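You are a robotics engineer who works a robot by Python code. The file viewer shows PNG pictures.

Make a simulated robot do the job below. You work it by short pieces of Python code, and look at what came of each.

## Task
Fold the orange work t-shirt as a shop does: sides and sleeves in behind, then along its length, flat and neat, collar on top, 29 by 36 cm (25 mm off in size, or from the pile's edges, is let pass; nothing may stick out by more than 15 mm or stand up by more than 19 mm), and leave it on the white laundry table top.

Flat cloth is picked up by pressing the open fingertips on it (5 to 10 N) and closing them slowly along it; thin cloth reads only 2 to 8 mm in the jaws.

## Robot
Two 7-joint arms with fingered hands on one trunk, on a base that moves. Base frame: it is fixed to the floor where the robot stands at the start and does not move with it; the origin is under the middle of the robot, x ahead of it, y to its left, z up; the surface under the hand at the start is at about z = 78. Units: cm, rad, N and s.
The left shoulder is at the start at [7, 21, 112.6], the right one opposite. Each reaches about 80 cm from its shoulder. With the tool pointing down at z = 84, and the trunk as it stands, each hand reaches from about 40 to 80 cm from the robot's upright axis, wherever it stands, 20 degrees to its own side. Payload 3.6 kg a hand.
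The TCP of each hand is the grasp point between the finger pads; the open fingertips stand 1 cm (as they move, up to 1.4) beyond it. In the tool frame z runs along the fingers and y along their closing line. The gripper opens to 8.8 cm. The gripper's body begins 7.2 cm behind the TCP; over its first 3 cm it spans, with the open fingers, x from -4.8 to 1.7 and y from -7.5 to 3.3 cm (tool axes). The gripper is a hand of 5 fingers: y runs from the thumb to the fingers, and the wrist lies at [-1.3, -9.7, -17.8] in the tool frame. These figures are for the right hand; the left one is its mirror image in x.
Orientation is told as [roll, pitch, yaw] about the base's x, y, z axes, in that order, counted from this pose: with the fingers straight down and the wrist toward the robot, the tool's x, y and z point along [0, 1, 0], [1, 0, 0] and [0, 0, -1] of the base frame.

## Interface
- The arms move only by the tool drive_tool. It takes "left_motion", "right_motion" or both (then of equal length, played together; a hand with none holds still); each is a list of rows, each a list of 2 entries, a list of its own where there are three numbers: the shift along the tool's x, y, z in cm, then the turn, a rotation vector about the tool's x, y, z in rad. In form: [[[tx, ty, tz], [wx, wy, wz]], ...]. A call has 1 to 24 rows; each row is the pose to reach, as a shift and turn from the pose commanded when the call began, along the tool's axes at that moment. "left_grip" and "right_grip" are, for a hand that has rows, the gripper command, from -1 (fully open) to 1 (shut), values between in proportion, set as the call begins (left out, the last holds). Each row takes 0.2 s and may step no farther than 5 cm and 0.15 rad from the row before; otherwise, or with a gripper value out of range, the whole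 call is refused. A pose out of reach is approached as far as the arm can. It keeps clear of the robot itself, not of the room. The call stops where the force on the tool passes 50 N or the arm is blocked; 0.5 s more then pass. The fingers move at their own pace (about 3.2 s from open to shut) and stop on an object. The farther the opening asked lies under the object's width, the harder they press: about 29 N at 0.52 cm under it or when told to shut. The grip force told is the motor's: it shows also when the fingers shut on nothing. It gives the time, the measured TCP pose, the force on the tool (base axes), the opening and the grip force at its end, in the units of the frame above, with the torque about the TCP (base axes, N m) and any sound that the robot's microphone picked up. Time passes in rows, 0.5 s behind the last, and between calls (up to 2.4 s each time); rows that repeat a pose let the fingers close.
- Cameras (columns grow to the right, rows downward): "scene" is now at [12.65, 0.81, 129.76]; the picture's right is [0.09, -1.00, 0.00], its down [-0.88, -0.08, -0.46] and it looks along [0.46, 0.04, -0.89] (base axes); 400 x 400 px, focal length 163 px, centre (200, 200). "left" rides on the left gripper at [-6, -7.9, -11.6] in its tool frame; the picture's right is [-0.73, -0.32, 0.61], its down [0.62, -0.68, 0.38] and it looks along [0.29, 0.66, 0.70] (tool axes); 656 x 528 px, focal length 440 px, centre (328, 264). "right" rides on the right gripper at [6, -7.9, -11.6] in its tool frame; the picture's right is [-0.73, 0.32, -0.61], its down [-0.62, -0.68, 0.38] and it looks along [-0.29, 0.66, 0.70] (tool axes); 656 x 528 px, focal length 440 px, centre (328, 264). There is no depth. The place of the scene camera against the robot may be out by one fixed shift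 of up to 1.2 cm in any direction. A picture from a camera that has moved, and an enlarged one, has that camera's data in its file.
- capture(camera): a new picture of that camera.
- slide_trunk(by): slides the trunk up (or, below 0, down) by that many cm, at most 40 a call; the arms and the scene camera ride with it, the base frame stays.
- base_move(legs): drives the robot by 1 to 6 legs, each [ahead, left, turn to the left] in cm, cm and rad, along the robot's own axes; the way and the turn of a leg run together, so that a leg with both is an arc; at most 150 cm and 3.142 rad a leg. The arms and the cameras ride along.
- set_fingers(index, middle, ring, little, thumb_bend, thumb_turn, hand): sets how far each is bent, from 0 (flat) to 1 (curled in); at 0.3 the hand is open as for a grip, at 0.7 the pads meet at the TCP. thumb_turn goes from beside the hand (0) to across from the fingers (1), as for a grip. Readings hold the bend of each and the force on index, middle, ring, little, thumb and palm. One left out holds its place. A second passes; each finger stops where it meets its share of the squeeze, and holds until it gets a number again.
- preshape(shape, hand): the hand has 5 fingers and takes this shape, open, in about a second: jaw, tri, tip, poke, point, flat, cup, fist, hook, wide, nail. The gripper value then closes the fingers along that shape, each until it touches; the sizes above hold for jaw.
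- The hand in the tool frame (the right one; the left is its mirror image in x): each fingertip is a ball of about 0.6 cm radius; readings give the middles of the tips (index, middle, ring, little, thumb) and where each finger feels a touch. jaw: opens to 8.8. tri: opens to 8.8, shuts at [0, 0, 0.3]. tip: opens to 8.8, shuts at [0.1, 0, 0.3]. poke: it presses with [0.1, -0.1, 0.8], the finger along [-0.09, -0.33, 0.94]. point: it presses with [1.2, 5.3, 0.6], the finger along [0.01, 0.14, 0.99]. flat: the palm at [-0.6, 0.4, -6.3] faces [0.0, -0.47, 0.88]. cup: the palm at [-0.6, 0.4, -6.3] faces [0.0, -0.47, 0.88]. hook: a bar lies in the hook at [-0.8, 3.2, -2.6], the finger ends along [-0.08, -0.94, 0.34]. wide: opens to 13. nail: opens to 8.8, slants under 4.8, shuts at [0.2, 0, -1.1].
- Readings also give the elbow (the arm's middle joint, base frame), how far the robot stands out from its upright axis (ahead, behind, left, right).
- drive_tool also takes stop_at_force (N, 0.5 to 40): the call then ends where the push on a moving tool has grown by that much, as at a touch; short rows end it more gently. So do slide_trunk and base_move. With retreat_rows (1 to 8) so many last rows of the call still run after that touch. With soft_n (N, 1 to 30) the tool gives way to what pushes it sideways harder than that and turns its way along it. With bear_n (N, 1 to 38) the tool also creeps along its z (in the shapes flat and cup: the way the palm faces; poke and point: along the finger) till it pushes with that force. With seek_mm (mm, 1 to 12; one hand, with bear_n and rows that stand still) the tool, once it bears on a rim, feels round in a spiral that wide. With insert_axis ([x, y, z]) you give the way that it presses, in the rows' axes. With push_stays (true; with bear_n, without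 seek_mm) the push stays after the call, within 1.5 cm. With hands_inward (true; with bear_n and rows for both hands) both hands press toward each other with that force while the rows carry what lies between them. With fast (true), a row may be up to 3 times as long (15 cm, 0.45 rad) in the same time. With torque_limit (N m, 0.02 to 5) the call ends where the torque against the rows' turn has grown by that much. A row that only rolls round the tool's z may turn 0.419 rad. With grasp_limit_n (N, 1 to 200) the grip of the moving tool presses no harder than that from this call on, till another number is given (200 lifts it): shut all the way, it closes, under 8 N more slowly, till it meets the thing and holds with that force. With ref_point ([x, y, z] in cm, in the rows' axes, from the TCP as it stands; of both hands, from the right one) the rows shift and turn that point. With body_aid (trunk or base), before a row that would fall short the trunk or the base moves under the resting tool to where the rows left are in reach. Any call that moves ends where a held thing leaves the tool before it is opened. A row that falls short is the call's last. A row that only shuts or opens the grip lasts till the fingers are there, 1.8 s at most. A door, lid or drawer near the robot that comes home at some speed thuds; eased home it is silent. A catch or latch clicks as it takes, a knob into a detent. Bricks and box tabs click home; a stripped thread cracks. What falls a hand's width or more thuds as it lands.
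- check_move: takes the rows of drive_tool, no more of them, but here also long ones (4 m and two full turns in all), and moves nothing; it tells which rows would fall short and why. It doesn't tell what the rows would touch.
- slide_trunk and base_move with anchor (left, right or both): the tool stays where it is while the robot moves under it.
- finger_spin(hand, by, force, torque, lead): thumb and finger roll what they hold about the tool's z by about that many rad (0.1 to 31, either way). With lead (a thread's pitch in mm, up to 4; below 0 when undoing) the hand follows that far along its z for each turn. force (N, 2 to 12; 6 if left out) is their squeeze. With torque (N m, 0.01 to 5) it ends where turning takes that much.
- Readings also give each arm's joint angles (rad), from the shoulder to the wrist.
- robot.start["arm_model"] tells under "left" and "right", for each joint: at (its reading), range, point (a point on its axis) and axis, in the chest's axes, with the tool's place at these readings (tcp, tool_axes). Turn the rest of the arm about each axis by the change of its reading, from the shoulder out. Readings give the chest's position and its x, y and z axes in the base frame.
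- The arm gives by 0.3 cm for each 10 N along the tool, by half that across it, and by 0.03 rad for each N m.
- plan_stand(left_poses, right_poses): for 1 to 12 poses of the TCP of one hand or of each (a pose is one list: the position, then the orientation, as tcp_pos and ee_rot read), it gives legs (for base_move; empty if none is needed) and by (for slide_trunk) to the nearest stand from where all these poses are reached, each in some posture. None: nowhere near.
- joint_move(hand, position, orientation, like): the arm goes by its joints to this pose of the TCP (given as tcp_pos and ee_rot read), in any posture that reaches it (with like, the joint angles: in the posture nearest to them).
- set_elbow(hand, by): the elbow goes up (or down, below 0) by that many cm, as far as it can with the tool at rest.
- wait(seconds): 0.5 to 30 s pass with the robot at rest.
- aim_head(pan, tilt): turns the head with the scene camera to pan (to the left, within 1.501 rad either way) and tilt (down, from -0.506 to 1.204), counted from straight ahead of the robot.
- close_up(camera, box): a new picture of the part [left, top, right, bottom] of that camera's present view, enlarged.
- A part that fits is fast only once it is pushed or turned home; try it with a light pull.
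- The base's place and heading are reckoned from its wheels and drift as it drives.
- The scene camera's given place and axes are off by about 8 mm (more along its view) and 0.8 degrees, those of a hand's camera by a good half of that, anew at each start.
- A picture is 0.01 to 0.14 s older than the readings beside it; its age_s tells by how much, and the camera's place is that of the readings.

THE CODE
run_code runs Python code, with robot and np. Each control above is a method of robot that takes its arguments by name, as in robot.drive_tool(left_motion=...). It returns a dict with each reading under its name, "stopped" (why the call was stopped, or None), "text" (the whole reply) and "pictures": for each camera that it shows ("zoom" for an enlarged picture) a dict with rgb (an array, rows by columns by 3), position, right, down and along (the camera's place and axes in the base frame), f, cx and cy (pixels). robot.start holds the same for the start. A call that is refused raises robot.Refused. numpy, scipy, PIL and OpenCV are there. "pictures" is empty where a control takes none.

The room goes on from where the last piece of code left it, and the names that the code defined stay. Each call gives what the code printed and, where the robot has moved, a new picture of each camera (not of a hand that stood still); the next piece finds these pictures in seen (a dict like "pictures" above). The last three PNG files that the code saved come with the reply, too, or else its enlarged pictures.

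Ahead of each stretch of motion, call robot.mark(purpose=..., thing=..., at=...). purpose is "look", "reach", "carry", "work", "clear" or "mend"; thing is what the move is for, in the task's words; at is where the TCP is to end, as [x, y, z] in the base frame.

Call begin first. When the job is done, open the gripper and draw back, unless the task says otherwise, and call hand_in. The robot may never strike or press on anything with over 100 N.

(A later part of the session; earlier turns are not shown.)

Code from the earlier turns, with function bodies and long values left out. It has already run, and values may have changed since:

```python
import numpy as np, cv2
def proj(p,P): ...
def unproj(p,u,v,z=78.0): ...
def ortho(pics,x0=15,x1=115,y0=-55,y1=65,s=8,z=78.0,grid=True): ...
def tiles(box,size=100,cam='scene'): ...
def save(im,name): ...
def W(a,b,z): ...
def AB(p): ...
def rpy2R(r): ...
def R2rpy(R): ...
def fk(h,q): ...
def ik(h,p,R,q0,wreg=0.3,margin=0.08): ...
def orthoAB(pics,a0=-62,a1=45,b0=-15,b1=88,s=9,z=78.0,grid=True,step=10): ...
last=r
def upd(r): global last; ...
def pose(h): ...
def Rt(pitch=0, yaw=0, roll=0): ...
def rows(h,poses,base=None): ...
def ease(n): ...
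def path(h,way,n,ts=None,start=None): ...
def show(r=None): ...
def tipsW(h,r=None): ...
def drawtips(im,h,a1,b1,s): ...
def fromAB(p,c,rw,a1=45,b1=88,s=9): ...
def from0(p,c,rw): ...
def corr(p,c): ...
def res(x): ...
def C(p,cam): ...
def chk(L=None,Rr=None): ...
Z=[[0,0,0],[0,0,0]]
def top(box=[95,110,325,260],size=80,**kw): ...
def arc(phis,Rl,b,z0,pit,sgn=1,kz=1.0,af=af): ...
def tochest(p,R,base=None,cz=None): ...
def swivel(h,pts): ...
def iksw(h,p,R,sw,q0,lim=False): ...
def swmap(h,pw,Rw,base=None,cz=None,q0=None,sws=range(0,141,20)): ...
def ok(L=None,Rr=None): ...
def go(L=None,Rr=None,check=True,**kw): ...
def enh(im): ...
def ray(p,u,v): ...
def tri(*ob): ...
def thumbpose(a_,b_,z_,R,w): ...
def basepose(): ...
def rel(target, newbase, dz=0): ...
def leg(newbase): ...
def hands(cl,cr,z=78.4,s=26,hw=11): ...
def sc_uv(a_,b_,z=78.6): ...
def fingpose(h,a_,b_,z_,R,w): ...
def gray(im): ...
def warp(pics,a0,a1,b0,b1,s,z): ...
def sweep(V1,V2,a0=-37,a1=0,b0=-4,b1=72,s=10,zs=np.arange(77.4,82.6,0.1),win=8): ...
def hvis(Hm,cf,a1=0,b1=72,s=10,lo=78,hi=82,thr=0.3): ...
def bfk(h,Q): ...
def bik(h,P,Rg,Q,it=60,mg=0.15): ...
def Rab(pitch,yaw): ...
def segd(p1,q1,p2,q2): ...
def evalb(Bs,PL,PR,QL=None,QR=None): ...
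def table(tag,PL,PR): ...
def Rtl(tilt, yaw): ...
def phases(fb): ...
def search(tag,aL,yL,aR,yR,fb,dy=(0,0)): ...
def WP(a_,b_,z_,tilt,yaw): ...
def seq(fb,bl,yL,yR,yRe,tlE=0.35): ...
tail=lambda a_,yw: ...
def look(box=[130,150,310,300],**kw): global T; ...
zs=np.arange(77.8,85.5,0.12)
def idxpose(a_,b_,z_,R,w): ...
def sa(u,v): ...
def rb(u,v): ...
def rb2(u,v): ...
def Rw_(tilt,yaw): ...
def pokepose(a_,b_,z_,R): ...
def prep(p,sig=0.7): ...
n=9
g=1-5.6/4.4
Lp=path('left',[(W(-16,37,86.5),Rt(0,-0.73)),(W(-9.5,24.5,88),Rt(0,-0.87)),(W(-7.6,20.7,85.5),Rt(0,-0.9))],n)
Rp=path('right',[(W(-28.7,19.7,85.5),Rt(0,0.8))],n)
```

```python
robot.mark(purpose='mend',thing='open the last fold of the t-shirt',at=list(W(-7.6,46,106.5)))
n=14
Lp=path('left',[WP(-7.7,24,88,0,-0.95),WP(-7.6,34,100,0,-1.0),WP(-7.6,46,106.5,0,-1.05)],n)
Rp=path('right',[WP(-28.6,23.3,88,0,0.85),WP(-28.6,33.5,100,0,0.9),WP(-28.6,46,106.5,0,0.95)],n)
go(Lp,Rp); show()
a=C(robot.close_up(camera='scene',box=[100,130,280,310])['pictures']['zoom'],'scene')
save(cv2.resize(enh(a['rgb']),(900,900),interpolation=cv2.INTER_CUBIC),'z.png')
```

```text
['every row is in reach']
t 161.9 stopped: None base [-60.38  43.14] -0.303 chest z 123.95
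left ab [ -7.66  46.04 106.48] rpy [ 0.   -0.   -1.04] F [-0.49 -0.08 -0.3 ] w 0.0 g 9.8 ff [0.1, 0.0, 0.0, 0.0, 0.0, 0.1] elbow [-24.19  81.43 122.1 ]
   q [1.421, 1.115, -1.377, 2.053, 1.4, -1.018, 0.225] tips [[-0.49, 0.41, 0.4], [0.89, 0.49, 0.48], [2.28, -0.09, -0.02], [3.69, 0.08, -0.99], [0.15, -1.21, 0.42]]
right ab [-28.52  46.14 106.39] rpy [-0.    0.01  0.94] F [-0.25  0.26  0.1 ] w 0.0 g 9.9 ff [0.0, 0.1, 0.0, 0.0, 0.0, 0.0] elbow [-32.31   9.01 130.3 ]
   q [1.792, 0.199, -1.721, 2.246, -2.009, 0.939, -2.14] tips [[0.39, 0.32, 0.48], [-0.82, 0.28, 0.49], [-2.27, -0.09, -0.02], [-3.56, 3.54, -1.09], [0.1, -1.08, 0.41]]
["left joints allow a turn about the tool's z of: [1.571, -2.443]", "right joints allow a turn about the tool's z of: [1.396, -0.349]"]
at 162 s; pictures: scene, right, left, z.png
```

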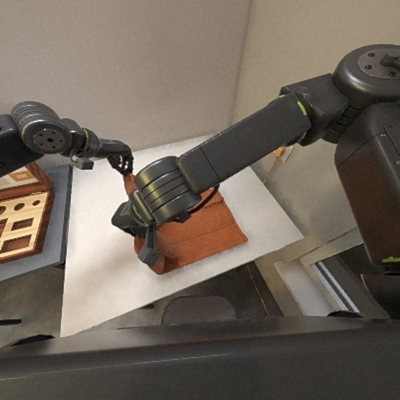

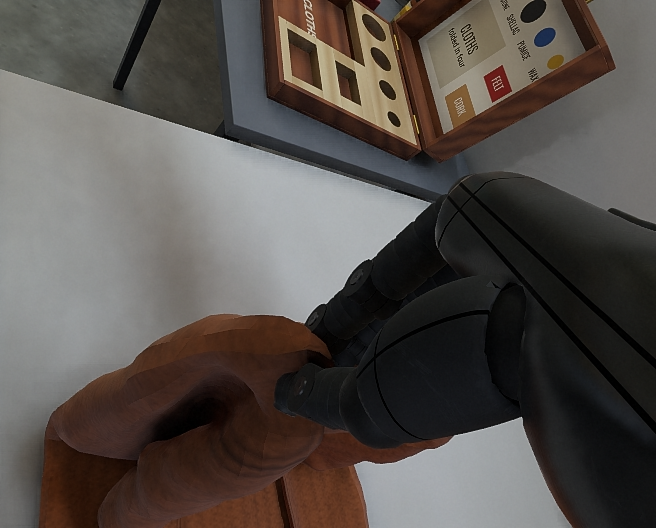

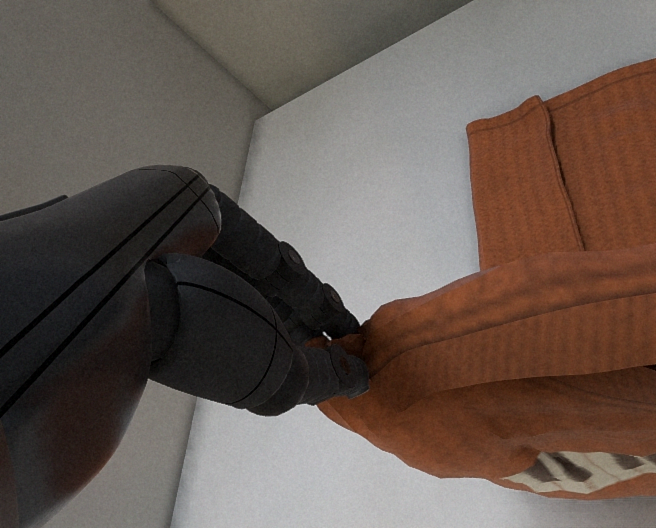

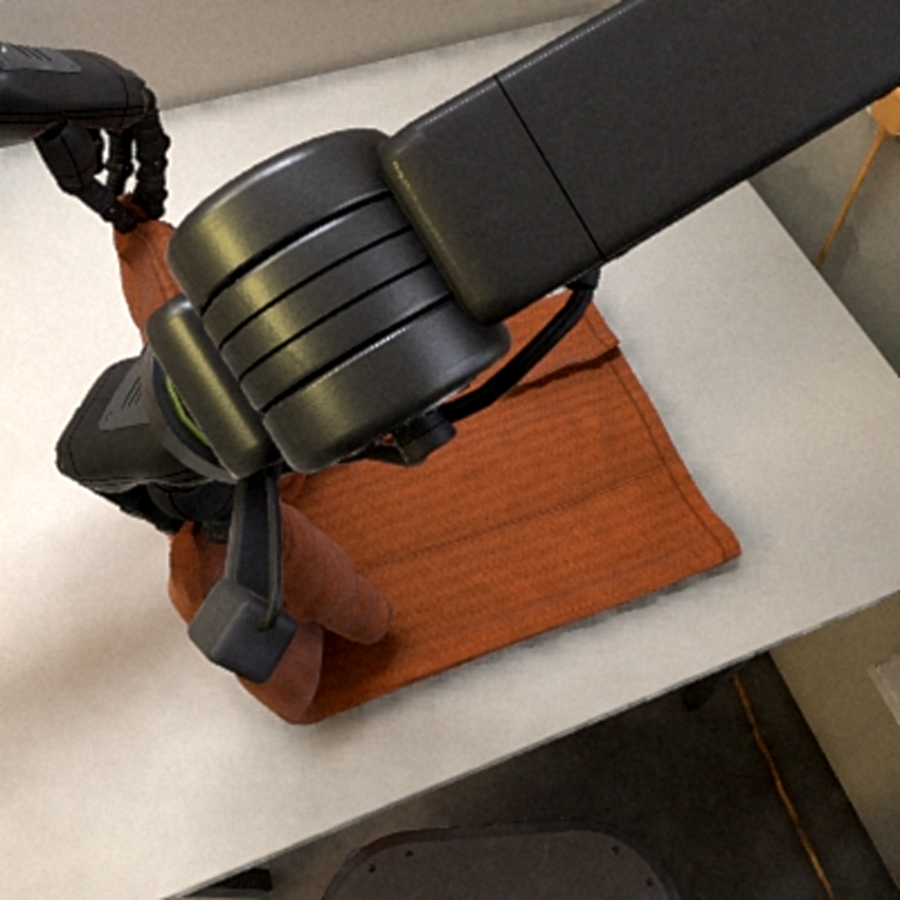

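```python
for nb in [(-61,50,-0.1),(-62,53,-0.15),(-61,47,0.05),(-62,50,0.0)]:
    L=[WP(-7.6,46,106.5,0,-1.05),WP(-7.4,58,101,-0.05,-1.05),WP(-7.3,69,90,-0.1,-1.05),WP(-7.2,76,81.5,-0.15,-1.05),WP(-7.2,76,88,0,-1.05)]
    R_=[WP(-28.6,46,106.5,0,0.95),WP(-28.8,58,101,-0.05,1.0),WP(-29,69,90,-0.1,1.05),WP(-29.1,76.5,81.5,-0.15,1.1),WP(-29.1,76.5,88,0,1.1)]
    print(nb); ok([rel(p,nb) for p in L],[rel(p,nb) for p in R_])
```

```text
(-61, 50, -0.1)
["right hand would fall short: row 4, 5 (row 4: the arm would meet the robot's body; short by 3.4 cm and 0.017 rad; another posture of the arm reaches the last pose; with body_aid the robot looks for a place from which the rows are in reach)"]
(-62, 53, -0.15)
["right hand would fall short: row 4 (row 4: the arm would meet the robot's body; short by 1.8 cm and 0.017 rad; another posture of the arm reaches the last pose; with body_aid the robot looks for a place from which the rows are in reach)"]
(-61, 47, 0.05)
['right hand would fall short: row 1, 4 (row 1: joint 4 at its end (1 is at the shoulder); short by 3.5 cm and 0.087 rad; another posture of the arm reaches the last pose; with body_aid the robot looks for a place from which the rows are in reach)']
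(-62, 50, 0.0)
['right hand would fall short: row 1 (row 1: joint 4 at its end (1 is at the shoulder); short by 2.3 cm and 0.035 rad; another posture of the arm reaches the last pose; with body_aid the robot looks for a place from which the rows are in reach)']
at 163 s; pictures: scene
```

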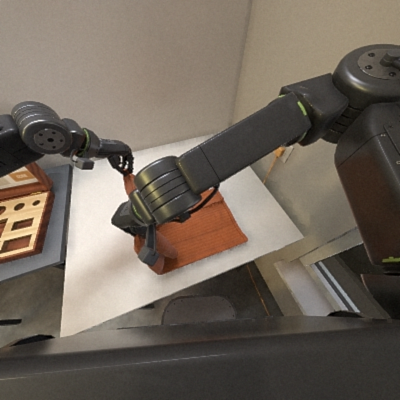

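```python
robot.mark(purpose='mend',thing='open the last fold of the t-shirt',at=list(W(-7.2,76,81.5)))
go(path('left',[WP(-7.4,58,103,-0.05,-1.05)],6),path('right',[WP(-28.8,58,103,-0.05,1.0)],6))
nb=(-63,52,-0.03)
L=[WP(-7.4,58,103,-0.05,-1.05),WP(-7.3,69.5,92,-0.1,-1.05),WP(-7.2,76,81.5,-0.15,-1.05)]
R_=[WP(-28.8,58,103,-0.05,1.0),WP(-29,70,92,-0.1,1.05),WP(-29.1,76.5,81.5,-0.15,1.1)]
assert ok([rel(p,nb) for p in L],[rel(p,nb) for p in R_])
r=upd(robot.base_move(legs=[leg(nb)],anchor='both')); show()
assert r['stopped'] is None
go(path('left',L[1:],11),path('right',R_[1:],11)); show()
look([80,130,330,290],b0=5,b1=88,s=12,z=78.9)
```

```text
['every row is in reach']
['every row is in reach']
t 168.2 stopped: None base [-62.81  51.82] -0.024 chest z 123.74
left ab [ -7.44  58.4  103.04] rpy [-0.03 -0.04 -1.04] F [-1.17  0.31 -0.9 ] w 0.0 g 10.3 ff [0.0, 0.1, 0.0, 0.0, 0.0, 0.0] elbow [-30.49  90.62 120.1 ]
   q [1.407, 0.728, -1.445, 1.682, 1.534, -0.918, -0.094] tips [[-0.49, 0.41, 0.4], [0.89, 0.49, 0.48], [2.28, -0.09, -0.02], [3.69, 0.08, -0.99], [0.15, -1.21, 0.42]]
right ab [-28.83  58.23 102.96] rpy [-0.03  0.04  1.01] F [-0.74  0.79  1.  ] w 0.0 g 10.0 ff [0.0, 0.0, 0.1, 0.0, 0.1, 0.0] elbow [-26.94  21.77 123.9 ]
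   q [1.585, 0.37, -1.676, 2.283, -2.149, 1.147, -2.133] tips [[0.39, 0.32, 0.48], [-0.82, 0.28, 0.49], [-2.27, -0.09, -0.02], [-3.56, 3.54, -1.09], [0.1, -1.08, 0.41]]
['every row is in reach']
t 170.8 stopped: None base [-62.81  51.82] -0.024 chest z 123.74
left ab [-7.26 76.09 81.46] rpy [-0.07 -0.13 -1.04] F [-1.02 -0.58 -0.3 ] w 0.0 g 9.9 ff [0.0, 0.0, 0.0, 0.1, 0.1, 0.1] elbow [-37.38  93.63 109.79]
   q [0.86, 0.845, -1.253, 1.166, 2.044, -0.754, -1.182] tips [[-0.49, 0.41, 0.4], [0.89, 0.49, 0.48], [2.28, -0.09, -0.02], [3.69, 0.08, -0.99], [0.18, -1.14, 0.35]]
right ab [-29.07  76.59  81.48] rpy [-0.07  0.14  1.1 ] F [ 0.1 -1.2  0.7] w 0.0 g 10.4 ff [0.1, 0.0, 0.0, 0.0, 0.0, 0.0] elbow [-33.92  41.19 105.3 ]
   q [0.89, -0.264, -1.691, 1.288, -2.559, 1.063, -2.557] tips [[0.39, 0.32, 0.48], [-0.82, 0.28, 0.49], [-2.27, -0.09, -0.02], [-3.56, 3.54, -1.09], [0.1, -1.08, 0.41]]
["left joints allow a turn about the tool's z of: [0.698, -0.349]", "right joints allow a turn about the tool's z of: [0.175, -0.349]"]
at 171 s; pictures: scene, right, left, o.png
```

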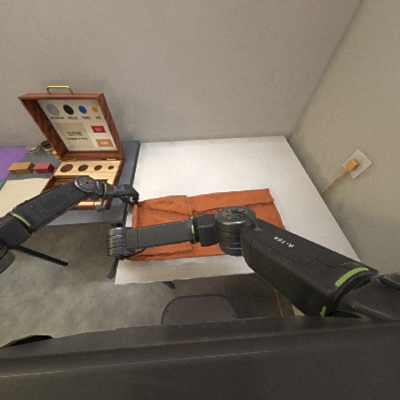

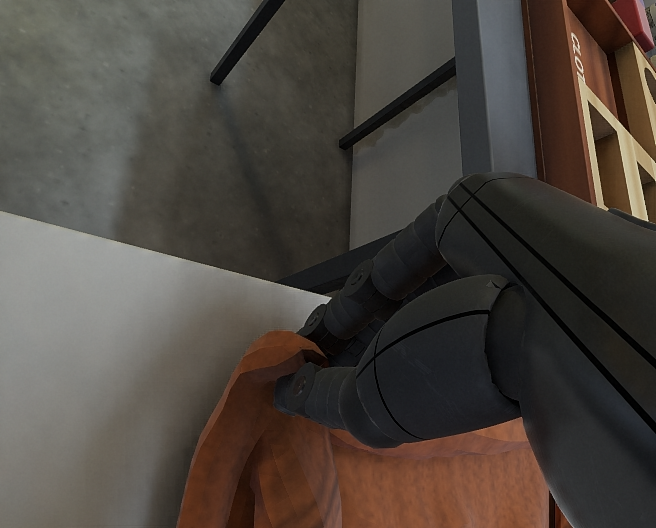

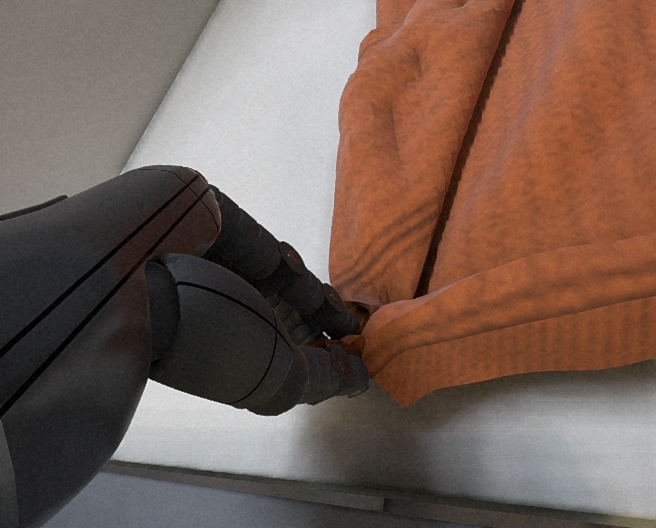

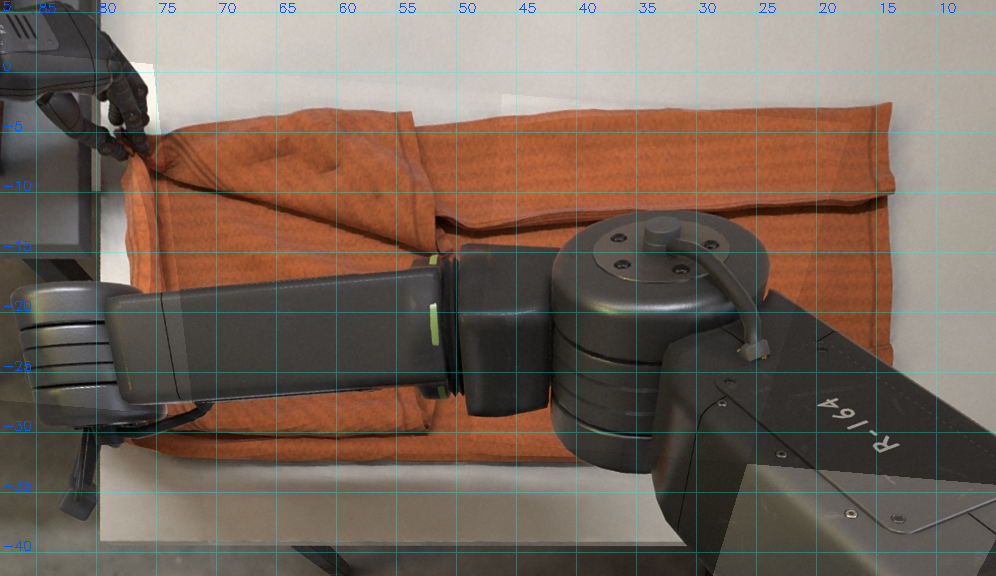

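```python
robot.mark(purpose='mend',thing='sleeves of the t-shirt',at=list(W(-6,66,89)))
go(path('left',[WP(-7.0,75.6,80.6,-0.1,-1.05)],5),path('right',[WP(-29.3,76.0,80.6,-0.1,1.1)],5),left_grip=0.0,right_grip=0.0)
n=13
Lp=path('left',[WP(-7,75,85,-0.05,-1.0),WP(-5,66,89,0,-0.6)],n)
Rp=path('right',[WP(-29.5,75,85.5,-0.05,1.05),WP(-32,60,89,0,0.65),WP(-33,46,89,0,0.35)],n)
go(Lp,Rp); show()
look([90,150,330,290],b0=5,b1=88,s=12,z=78.9)
```

```text
['every row is in reach']
['right hand would fall short: row 13 (row 13: joint 3, 4, 5 at its end (1 is at the shoulder); short by 0.9 cm and 0.017 rad; another posture of the arm reaches the last pose; with body_aid the robot looks for a place from which the rows are in reach)']
Traceback (most recent call last):
  File "code81", line 7, in <module>
    go(Lp,Rp); show()
    ~~^^^^^^^
  File "code19", line 11, in go
    if check and not ok(L,Rr): raise RuntimeError('check failed; nothing moved')
                               ^^^^^^^^^^^^^^^^^^^^^^^^^^^^^^^^^^^^^^^^^^^^^^^^^
RuntimeError: check failed; nothing moved
at 172 s; pictures: scene, right, left
```

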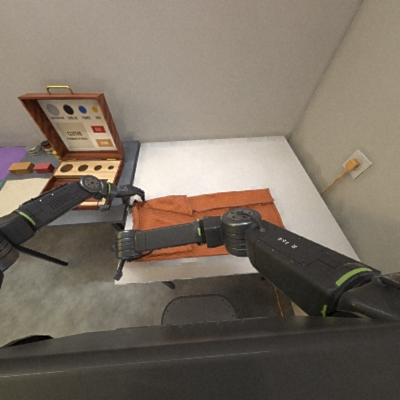

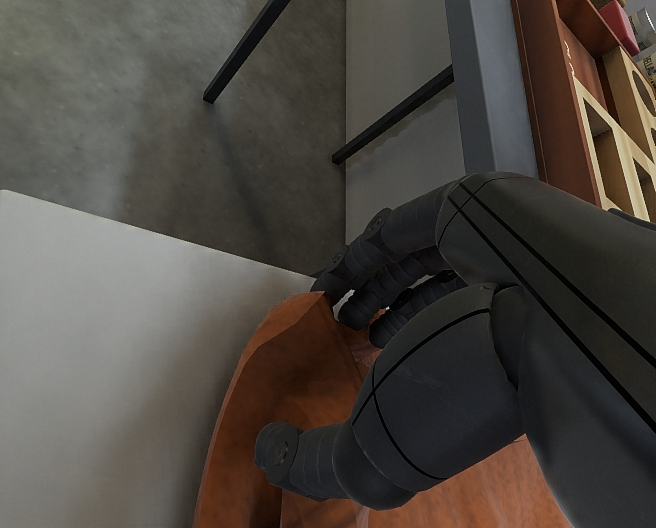

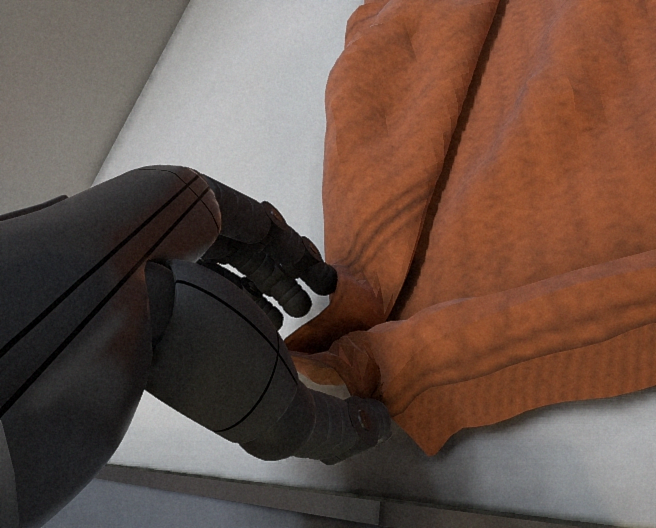

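```python
robot.mark(purpose='mend',thing='sleeves of the t-shirt',at=list(W(-5,66,89)))
Lp=path('left',[WP(-7,75,85,-0.05,-1.0),WP(-4,66,89,0,-0.6)],n)
Rp=path('right',[WP(-29.5,75,85.5,-0.05,1.05),WP(-29.5,60,88,0,0.75),WP(-29,43,88,0,0.55)],n)
go(Lp,Rp); show()
look([90,150,330,290],b0=5,b1=88,s=12,z=78.9)
```

```text
['every row is in reach']
t 175.5 stopped: None base [-62.81  51.82] -0.024 chest z 123.75
left ab [-3.97 65.84 89.02] rpy [ 0.    0.01 -0.61] F [-0.05  0.3  -0.6 ] w 4.45 g 0.0 ff [0.1, 0.0, 0.1, 0.1, 0.0, 0.1] elbow [-32.3   91.23 114.9 ]
   q [1.196, 0.752, -1.555, 1.536, 1.084, -0.705, 0.351] tips [[-0.49, 2.83, 0.32], [1.0, 2.75, 0.36], [2.33, 2.93, -0.04], [3.63, 2.99, -1.08], [0.02, -2.89, 0.31]]
right ab [-29.11  42.83  87.83] rpy [ 0.01 -0.    0.55] F [-1.07  0.33  1.  ] w 4.37 g 0.0 ff [0.0, 0.0, 0.0, 0.0, 0.0, 0.1] elbow [-46.5    8.98 104.5 ]
   q [0.438, 0.869, -1.164, 2.4, -2.866, 1.216, -2.327] tips [[0.5, 2.87, 0.33], [-1.05, 2.78, 0.32], [-2.25, 2.79, 0.01], [-3.58, 3.0, -0.93], [0.02, -2.95, 0.21]]
["left joints allow a turn about the tool's z of: [1.396, -2.269]", "right joints allow a turn about the tool's z of: [0.0, -0.524]"]
at 175 s; pictures: scene, right, left, o.png
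```

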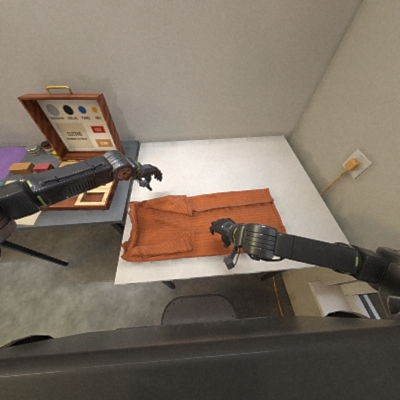

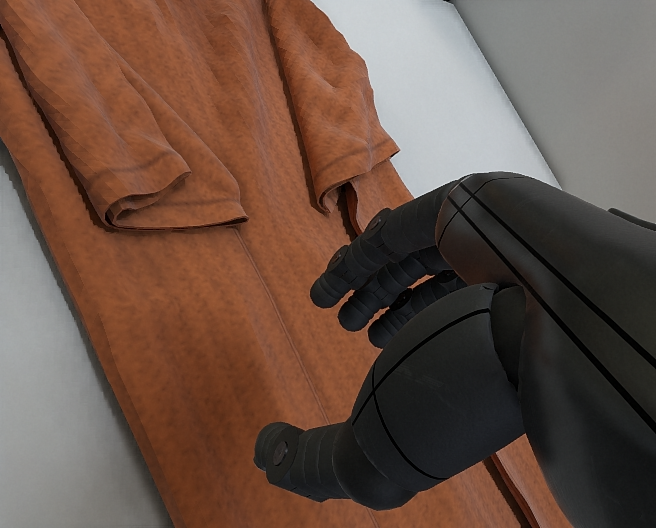

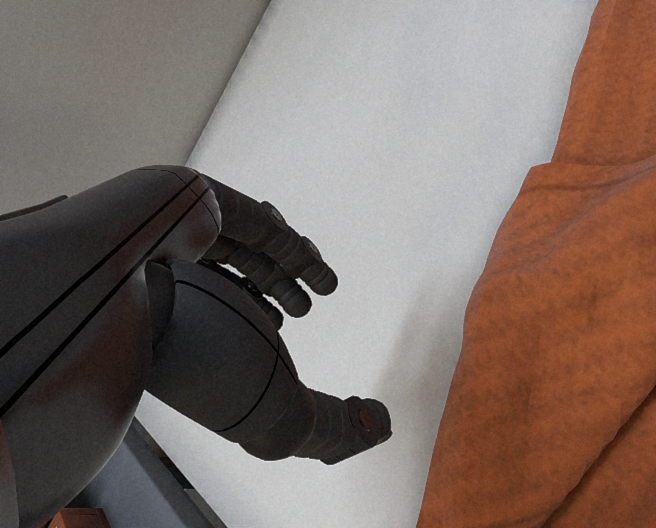

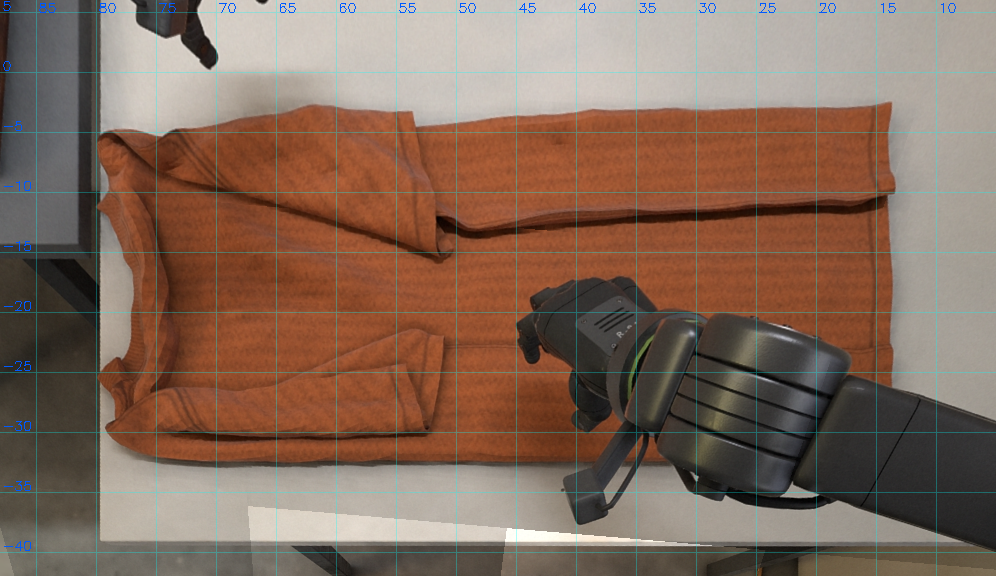

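```python
S8={k:C(v,k) for k,v in seen.items()}
a=C(robot.close_up(camera='scene',box=[135,188,205,258])['pictures']['zoom'],'scene')
b=C(robot.close_up(camera='right',box=[70,80,420,260])['pictures']['zoom'],'right')
save(np.hstack([cv2.resize(enh(a['rgb']),(800,800),interpolation=cv2.INTER_CUBIC),cv2.resize(enh(b['rgb']),(994,800),interpolation=cv2.INTER_CUBIC)]),'z.png')
sc=S8['scene']
print('near tip',tri((sc,*sc_uv(-24.5,54.3,78.9)),(S8['right'],190,172)))
print('near loop',tri((sc,*sc_uv(-29.8,52.6,78.9)),(S8['right'],108,222)))
print('near lower corner',tri((sc,*sc_uv(-22.1,51.1,78.9)),(S8['right'],247,218)))
print('far tip',tri((sc,*sc_uv(-3.4,53.7,78.9)),(S8['right'],399,151),(S8['left'],529,167)))
print('far lower',tri((sc,*sc_uv(-15.3,51.5,78.9)),(S8['right'],325,212)))
Ts=[C(p,'scene') for p in tiles([120,185,215,265],67)]
H1,c1=sweep(Ts,[S8['right']],b0=40,b1=82,zs=zs,win=7); H2,c2=sweep(Ts,[S8['left']],b0=40,b1=82,zs=zs,win=7)
save(cv2.resize(np.hstack([hvis(H1,c1,b1=82,hi=83),hvis(H2,c2,b1=82,hi=83)]),None,fx=1.6,fy=1.6),'hm.png')
```

```text
near tip (array([-24.97,  54.21,  80.22]), [0.05, 0.05])
near loop (array([-29.89,  52.57,  79.41]), [0.07, 0.07])
near lower corner (array([-22.41,  51.08,  79.69]), [0.04, 0.04])
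far tip (array([-4.24, 53.61, 80.29]), [0.15, 0.03, 0.18])
far lower (array([-14.6 ,  51.07,  78.13]), [0.51, 0.51])
at 175 s; pictures: z.png, hm.png
```

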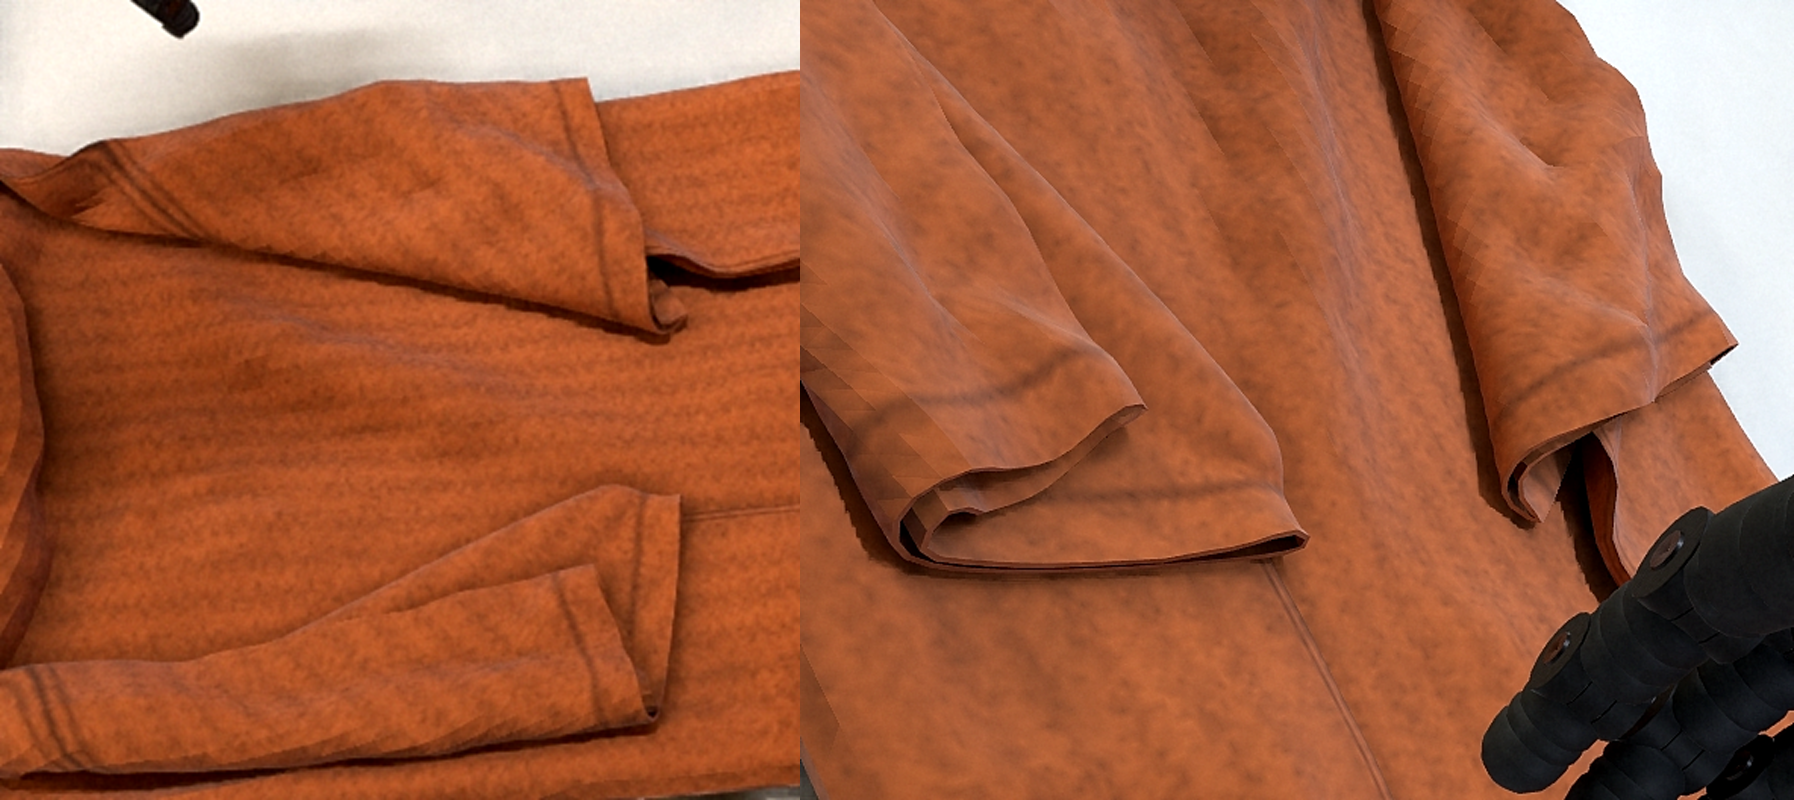

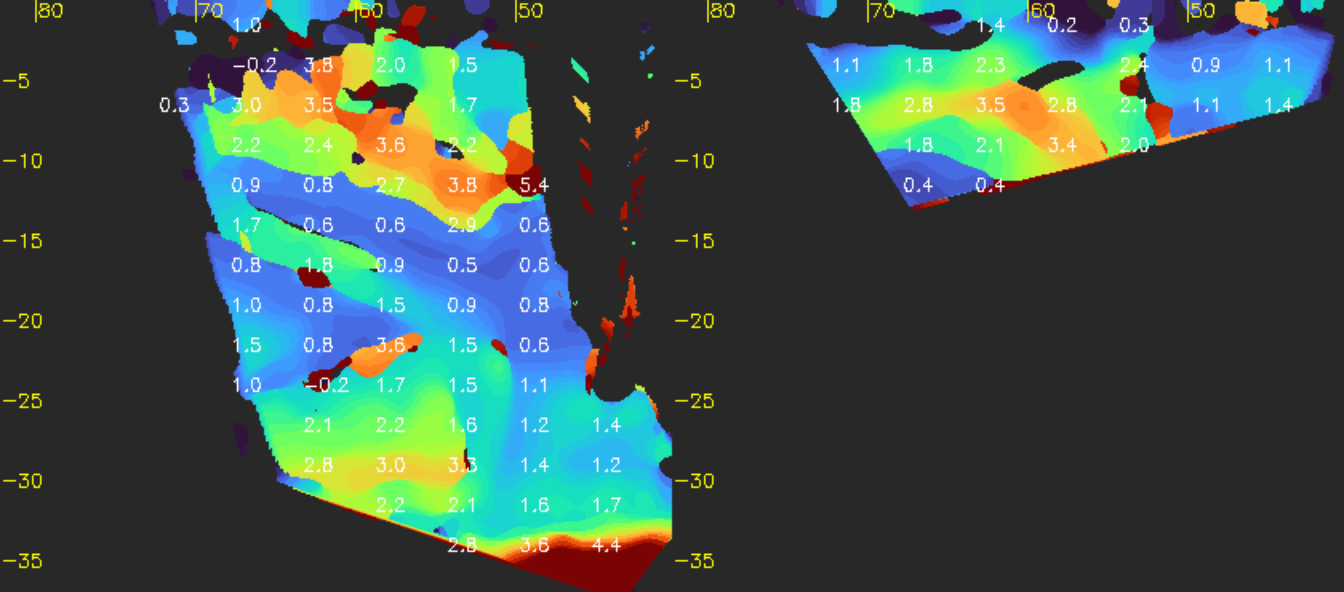

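```python
robot.mark(purpose='mend',thing='tip of the near sleeve',at=list(W(-25.7,56.5,80.4)))
n=10; g=1-3.4/4.4
Rp=path('right',[(W(-26.2,54,84.5),Rt(0,0.47)),(W(-25.7,56.5,80.4),Rt(0,0.45))],n)
Lp=path('left',[WP(0,70,92,0,-0.6)],n)
tail=[(W(-21,59,86),Rt(0,0.7)),(W(-12.5,66,80.6),Rt(0.1,1.1))]
print(ok(Lp+[Lp[-1]]*2,Rp+tail))
go(Lp,Rp,right_grip=g); show()
```

```text
['right hand would fall short: row 2, 3 (row 2: joint 5 at its end (1 is at the shoulder); short by 1.6 cm and 0.017 rad; another posture of the arm reaches the last pose; with body_aid the robot looks for a place from which the rows are in reach)']
False
['right hand would fall short: row 2, 3 (row 2: joint 5 at its end (1 is at the shoulder); short by 1.6 cm and 0.017 rad; another posture of the arm reaches the last pose; with body_aid the robot looks for a place from which the rows are in reach)']
Traceback (most recent call last):
  File "code84", line 8, in <module>
    go(Lp,Rp,right_grip=g); show()
    ~~^^^^^^^^^^^^^^^^^^^^
  File "code19", line 11, in go
    if check and not ok(L,Rr): raise RuntimeError('check failed; nothing moved')
                               ^^^^^^^^^^^^^^^^^^^^^^^^^^^^^^^^^^^^^^^^^^^^^^^^^
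RuntimeError: check failed; nothing moved
at 175 s; pictures: scene
```

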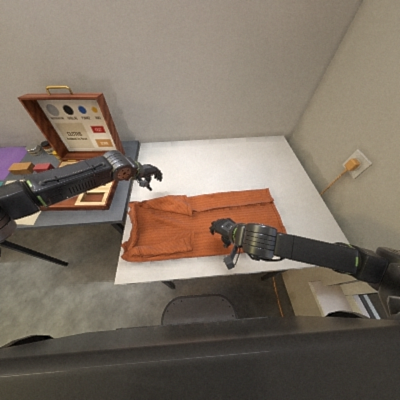

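```python
for yw in (0.55,0.65):
    Rp=path('right',[(W(-26,46.5,87),Rt(0.03,yw+0.05)),(W(-25.5,54,84.5),Rt(0,yw)),(W(-25.6,56.6,80.4),Rt(0,yw))],n)
    good=ok(Lp+[Lp[-1]]*2,Rp+tail)
    if good: break
assert good
print(yw); go(Lp,Rp,right_grip=g); show(); print([AB(t) for t in tipsW('right')])
```

```text
['every row is in reach']
0.55
['every row is in reach']
t 178.0 stopped: None base [-62.81  51.82] -0.024 chest z 123.79
left ab [-0.05 70.1  91.93] rpy [ 0.  -0.  -0.6] F [-0.12  0.08 -0.8 ] w 4.45 g 0.1 ff [0.1, 0.0, 0.0, 0.0, 0.2, 0.0] elbow [-31.95  91.49 116.4 ]
   q [1.251, 0.763, -1.515, 1.381, 1.318, -0.719, 0.084] tips [[-0.49, 2.83, 0.32], [1.0, 2.75, 0.36], [2.33, 2.93, -0.04], [3.63, 2.99, -1.08], [0.02, -2.89, 0.31]]
right ab [-25.64  56.66  80.33] rpy [ 0.   -0.    0.55] F [-1.15  0.21  1.  ] w 3.34 g 0.0 ff [0.0, 0.0, 0.1, 0.1, 0.1, 0.0] elbow [-27.76  26.09 113.4 ]
   q [1.279, 0.211, -2.185, 1.902, -2.871, 1.056, -1.41] tips [[0.5, 2.28, 0.31], [-0.91, 2.28, 0.31], [-2.35, 2.29, 0.04], [-3.64, 2.5, -1.07], [-0.03, -2.37, 0.31]]
["left joints allow a turn about the tool's z of: [1.047, -2.094]", "right joints allow a turn about the tool's z of: [1.745, -1.222]"]
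[array([-23.96,  58.28,  80.02]), array([-23.22,  57.08,  80.02]), array([-22.46,  55.85,  80.29]), array([-21.6 ,  54.86,  81.4 ]), array([-27.64,  55.39,  80.02])]
at 178 s; pictures: scene, right, left
```

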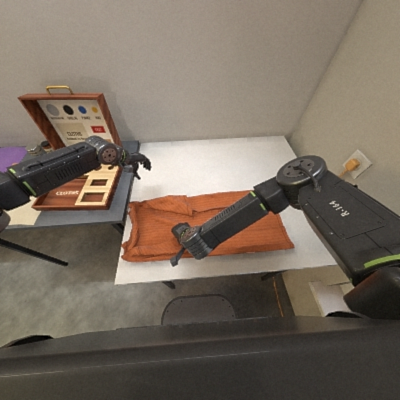

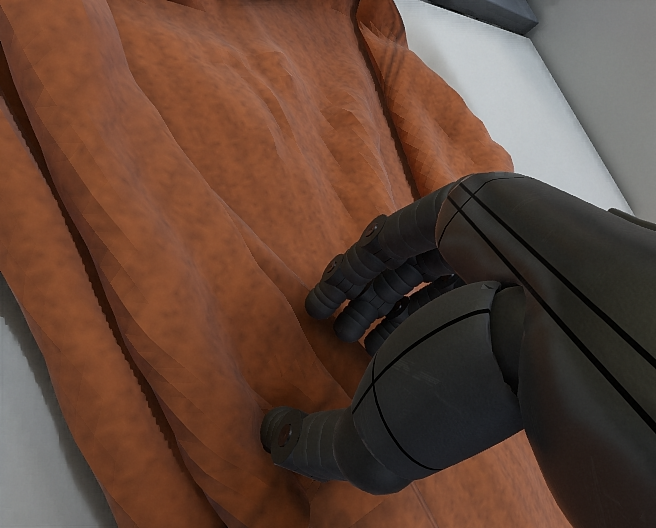

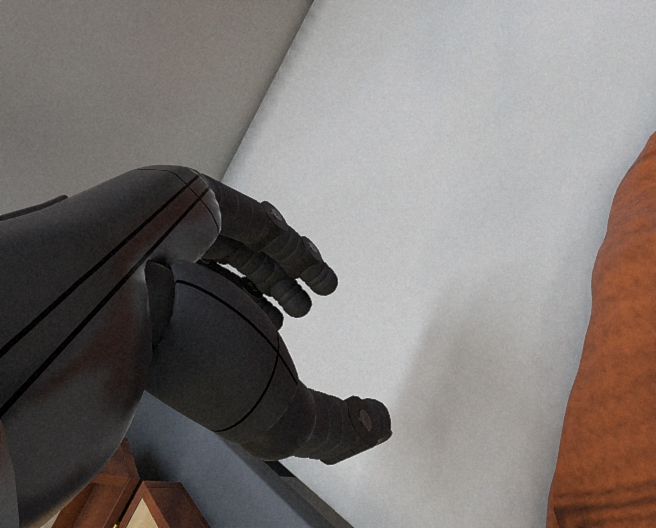

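```python
robot.mark(purpose='mend',thing='tip of the near sleeve',at=list(W(-25.6,56.6,80.1)))
rw=[[[0,0,0.25],[0,0,0]]]*7
r=upd(robot.drive_tool(right_motion=rw,right_grip=1,grasp_limit_n=10)); show()
```

```text
t 180.0 stopped: None base [-62.81  51.82] -0.024 chest z 123.73
left ab [-0.04 70.12 91.91] rpy [ 0.  -0.  -0.6] F [-0.38 -0.16 -0.8 ] w 4.45 g 0.1 ff [0.1, 0.0, 0.1, 0.1, 0.0, 0.0] elbow [-31.95  91.49 116.3 ]
   q [1.253, 0.764, -1.515, 1.382, 1.318, -0.719, 0.084] tips [[-0.49, 2.83, 0.32], [1.0, 2.75, 0.36], [2.33, 2.93, -0.04], [3.63, 2.99, -1.08], [0.02, -2.89, 0.31]]
right ab [-25.64  56.72  80.14] rpy [0.   0.   0.55] F [-1.04  0.13  1.5 ] w 0.0 g 9.9 ff [0.0, 0.0, 0.0, 0.0, 0.0, 0.1] elbow [-27.28  26.88 114.2 ]
   q [1.312, 0.183, -2.227, 1.899, -2.866, 1.042, -1.36] tips [[0.54, 0.43, 0.38], [-1.01, 0.27, 0.5], [-2.21, -0.07, -0.05], [-3.6, 0.03, -0.92], [-0.1, -0.8, 0.36]]
["right joints allow a turn about the tool's z of: [1.745, 0.0]"]
at 180 s; pictures: scene, right
```

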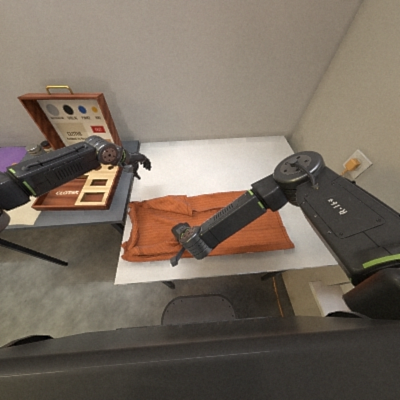

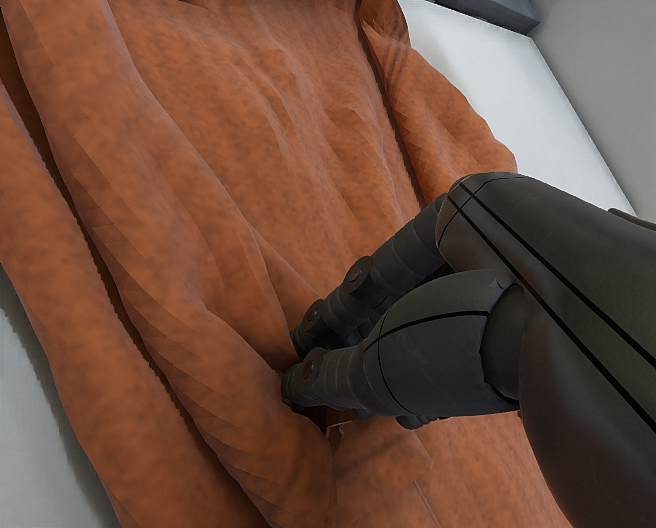

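```python
robot.mark(purpose='mend',thing='draw the near sleeve flat across the back',at=list(W(-22,59.5,85)))
go(None,path('right',[(W(-24.8,57.3,83),Rt(0,0.6)),(W(-21.5,59.8,85),Rt(0,0.75))],6)); show()
```

```text
['every row is in reach']
t 181.7 stopped: None base [-62.81  51.82] -0.024 chest z 123.76
left ab [-0.03 70.12 91.88] rpy [ 0.  -0.  -0.6] F [-0.21  0.07 -0.7 ] w 4.45 g 0.1 ff [0.0, 0.0, 0.0, 0.0, 0.0, 0.0] elbow [-31.95  91.49 116.4 ]
   q [1.251, 0.764, -1.515, 1.382, 1.316, -0.719, 0.086] tips [[-0.49, 2.83, 0.32], [1.0, 2.75, 0.36], [2.33, 2.93, -0.04], [3.63, 2.99, -1.08], [0.02, -2.89, 0.31]]
right ab [-21.47  59.83  85.02] rpy [-0.    0.    0.75] F [-1.48  0.36  0.5 ] w 0.0 g 10.0 ff [0.0, 0.0, 0.1, 0.0, 0.1, 0.0] elbow [-26.71  26.47 116.7 ]
   q [1.382, 0.206, -2.07, 1.829, -2.644, 0.864, -1.747] tips [[0.32, 0.4, 0.43], [-1.01, 0.27, 0.5], [-2.21, -0.07, -0.05], [-3.6, 0.03, -0.92], [-0.25, -0.66, 0.33]]
["right joints allow a turn about the tool's z of: [1.571, -1.047]"]
at 182 s; pictures: scene, right
```

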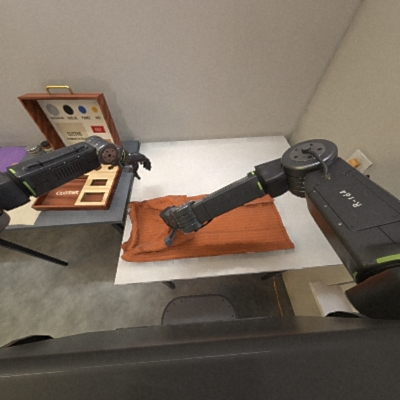

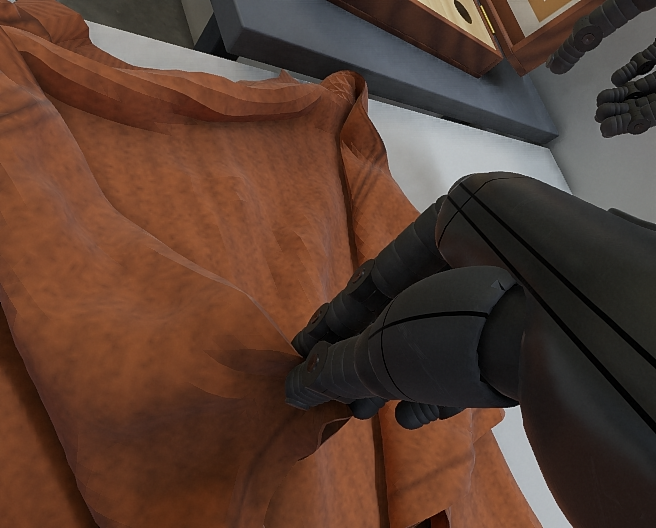

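```python
robot.mark(purpose='mend',thing='draw the near sleeve flat across the back',at=list(W(-13,66.8,80.6)))
go(None,path('right',[(W(-16.5,63.8,84.3),Rt(0.05,0.95)),(W(-13,66.8,80.7),Rt(0.12,1.15))],7)); show()
look([90,150,330,290],b0=5,b1=88,s=12,z=78.9)
```

```text
['right hand would fall short: row 7 (row 7: joint 7 at its end (1 is at the shoulder); short by 0.7 cm and 0.035 rad; another posture of the arm reaches the last pose; with body_aid the robot looks for a place from which the rows are in reach)']
Traceback (most recent call last):
  File "code88", line 3, in <module>
    go(None,path('right',[(W(-16.5,63.8,84.3),Rt(0.05,0.95)),(W(-13,66.8,80.7),Rt(0.12,1.15))],7)); show()
    ~~^^^^^^^^^^^^^^^^^^^^^^^^^^^^^^^^^^^^^^^^^^^^^^^^^^^^^^^^^^^^^^^^^^^^^^^^^^^^^^^^^^^^^^^^^^^^
  File "code19", line 11, in go
    if check and not ok(L,Rr): raise RuntimeError('check failed; nothing moved')
                               ^^^^^^^^^^^^^^^^^^^^^^^^^^^^^^^^^^^^^^^^^^^^^^^^^
RuntimeError: check failed; nothing moved
at 182 s; pictures: scene
```

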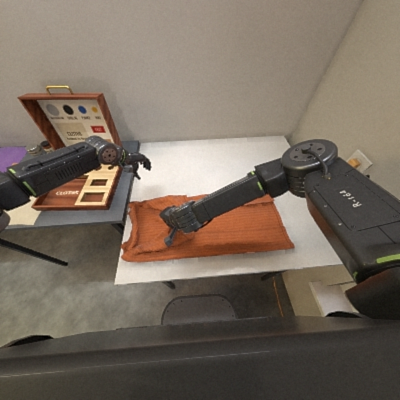

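```python
go(None,path('right',[(W(-16.5,63.8,84.3),Rt(0.03,0.88)),(W(-13,66.8,80.7),Rt(0.06,1.0))],7)); show()
look([90,150,330,290],b0=5,b1=88,s=12,z=78.9)
```

```text
['every row is in reach']
t 183.6 stopped: None base [-62.81  51.82] -0.024 chest z 123.74
left ab [-0.04 70.12 91.91] rpy [ 0.  -0.  -0.6] F [-0.05 -0.31 -0.9 ] w 4.45 g 0.0 ff [0.1, 0.1, 0.0, 0.1, 0.0, 0.0] elbow [-31.95  91.49 116.4 ]
   q [1.253, 0.764, -1.515, 1.384, 1.314, -0.719, 0.087] tips [[-0.49, 2.83, 0.32], [1.0, 2.75, 0.36], [2.33, 2.93, -0.04], [3.63, 2.99, -1.08], [0.02, -2.89, 0.31]]
right ab [-12.95  66.78  80.61] rpy [0.01 0.06 1.  ] F [-0.77  0.38  0.7 ] w 0.0 g 10.3 ff [0.0, 0.0, 0.1, 0.0, 0.1, 0.0] elbow [-27.89  35.4  112.8 ]
   q [1.241, -0.08, -1.974, 1.08, -1.965, 0.536, -2.716] tips [[0.32, 0.4, 0.43], [-1.01, 0.27, 0.5], [-2.21, -0.07, -0.05], [-3.51, -0.05, -0.96], [-0.25, -0.66, 0.33]]
["right joints allow a turn about the tool's z of: [1.222, 0.0]"]
at 184 s; pictures: scene, right, o.png
```

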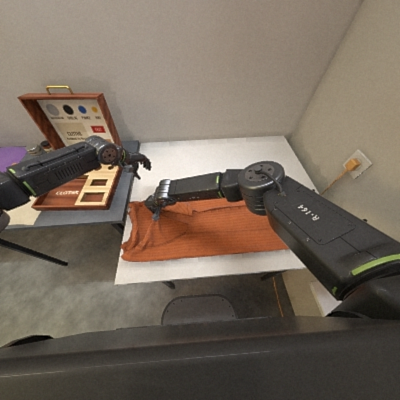

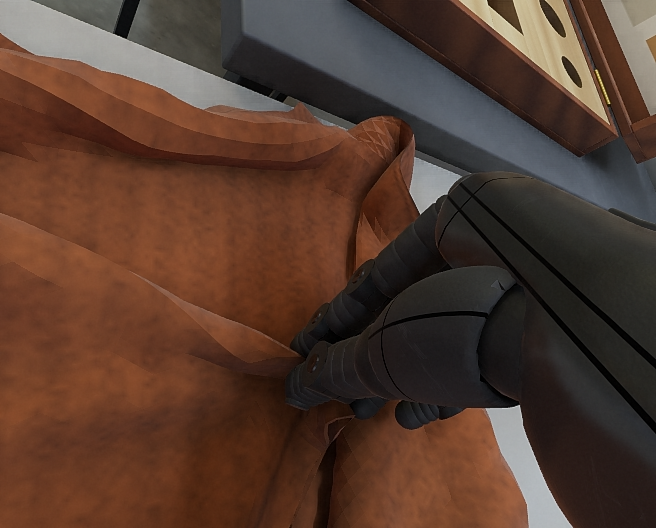

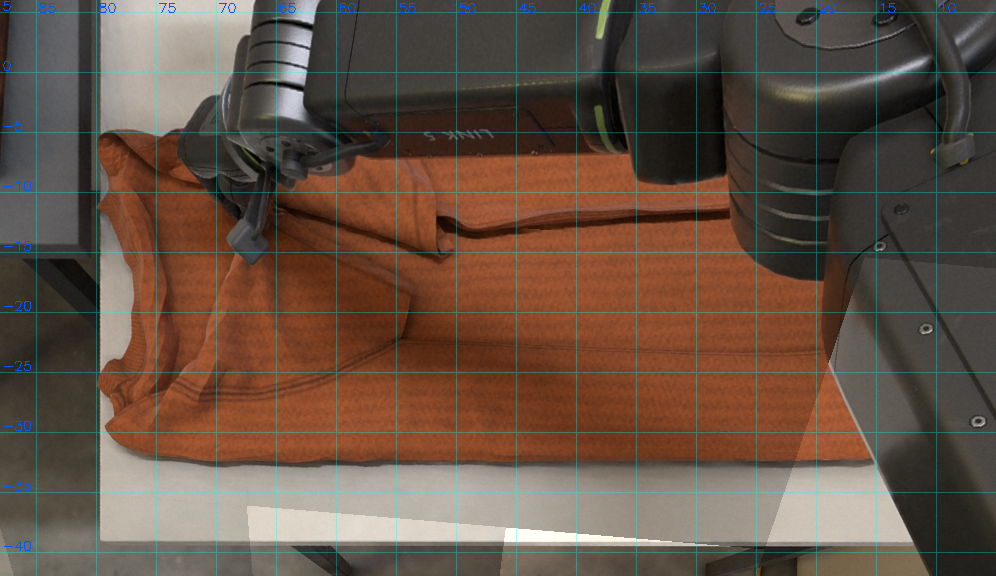

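```python
robot.mark(purpose='clear',thing='let go of the near sleeve',at=list(W(-25,42,88)))
go(None,path('right',[(W(-12.6,67.4,80.5),Rt(0.03,1.0))],4),right_grip=0.3)
n=13
Rp=path('right',[(W(-13.2,66.5,85),Rt(0,0.97)),(W(-18,56,88.5),Rt(0,0.85)),(W(-24,40,88),Rt(0,0.75))],n)
Lp=path('left',[(W(-2,64,89),Rt(0,-0.45)),(W(-4.3,56,84),Rt(0,-0.2))],n,ts=[0,0.55,1])
robot.mark(purpose='mend',thing='tip of the far sleeve',at=list(W(-4.3,56,84)))
go(Lp,Rp,left_grip=1-3.4/4.4); show()
hands((-6,56),(-18,60),z=80.3,s=28,hw=10)
```

```text
['every row is in reach']
['every row is in reach']
t 188.7 stopped: None base [-62.81  51.82] -0.024 chest z 123.81
left ab [-4.31 55.97 84.12] rpy [-0.    0.01 -0.2 ] F [ 0.1   0.02 -0.2 ] w 3.48 g 0.0 ff [0.0, 0.0, 0.0, 0.1, 0.1, 0.1] elbow [-29.75  82.53 109.7 ]
   q [1.061, 0.431, -1.524, 1.433, 0.548, -0.977, 1.107] tips [[-0.44, 2.37, 0.36], [0.88, 2.28, 0.3], [2.3, 2.41, -0.02], [3.62, 2.44, -0.94], [0.02, -2.48, 0.21]]
right ab [-24.    39.83  88.02] rpy [ 0.   -0.    0.75] F [-0.74  0.79  0.8 ] w 2.99 g 0.0 ff [0.1, 0.0, 0.0, 0.1, 0.1, 0.0] elbow [-40.06   6.2  115.1 ]
   q [1.122, 1.002, -1.752, 2.236, -2.599, 0.785, -2.328] tips [[0.49, 2.21, 0.41], [-0.95, 2.23, 0.44], [-2.33, 2.27, -0.03], [-3.58, 2.28, -0.93], [-0.02, -2.24, 0.36]]
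["left joints allow a turn about the tool's z of: [0.698, -1.571]", "right joints allow a turn about the tool's z of: [0.698, -0.349]"]
at 189 s; pictures: scene, right, left, h.png
```

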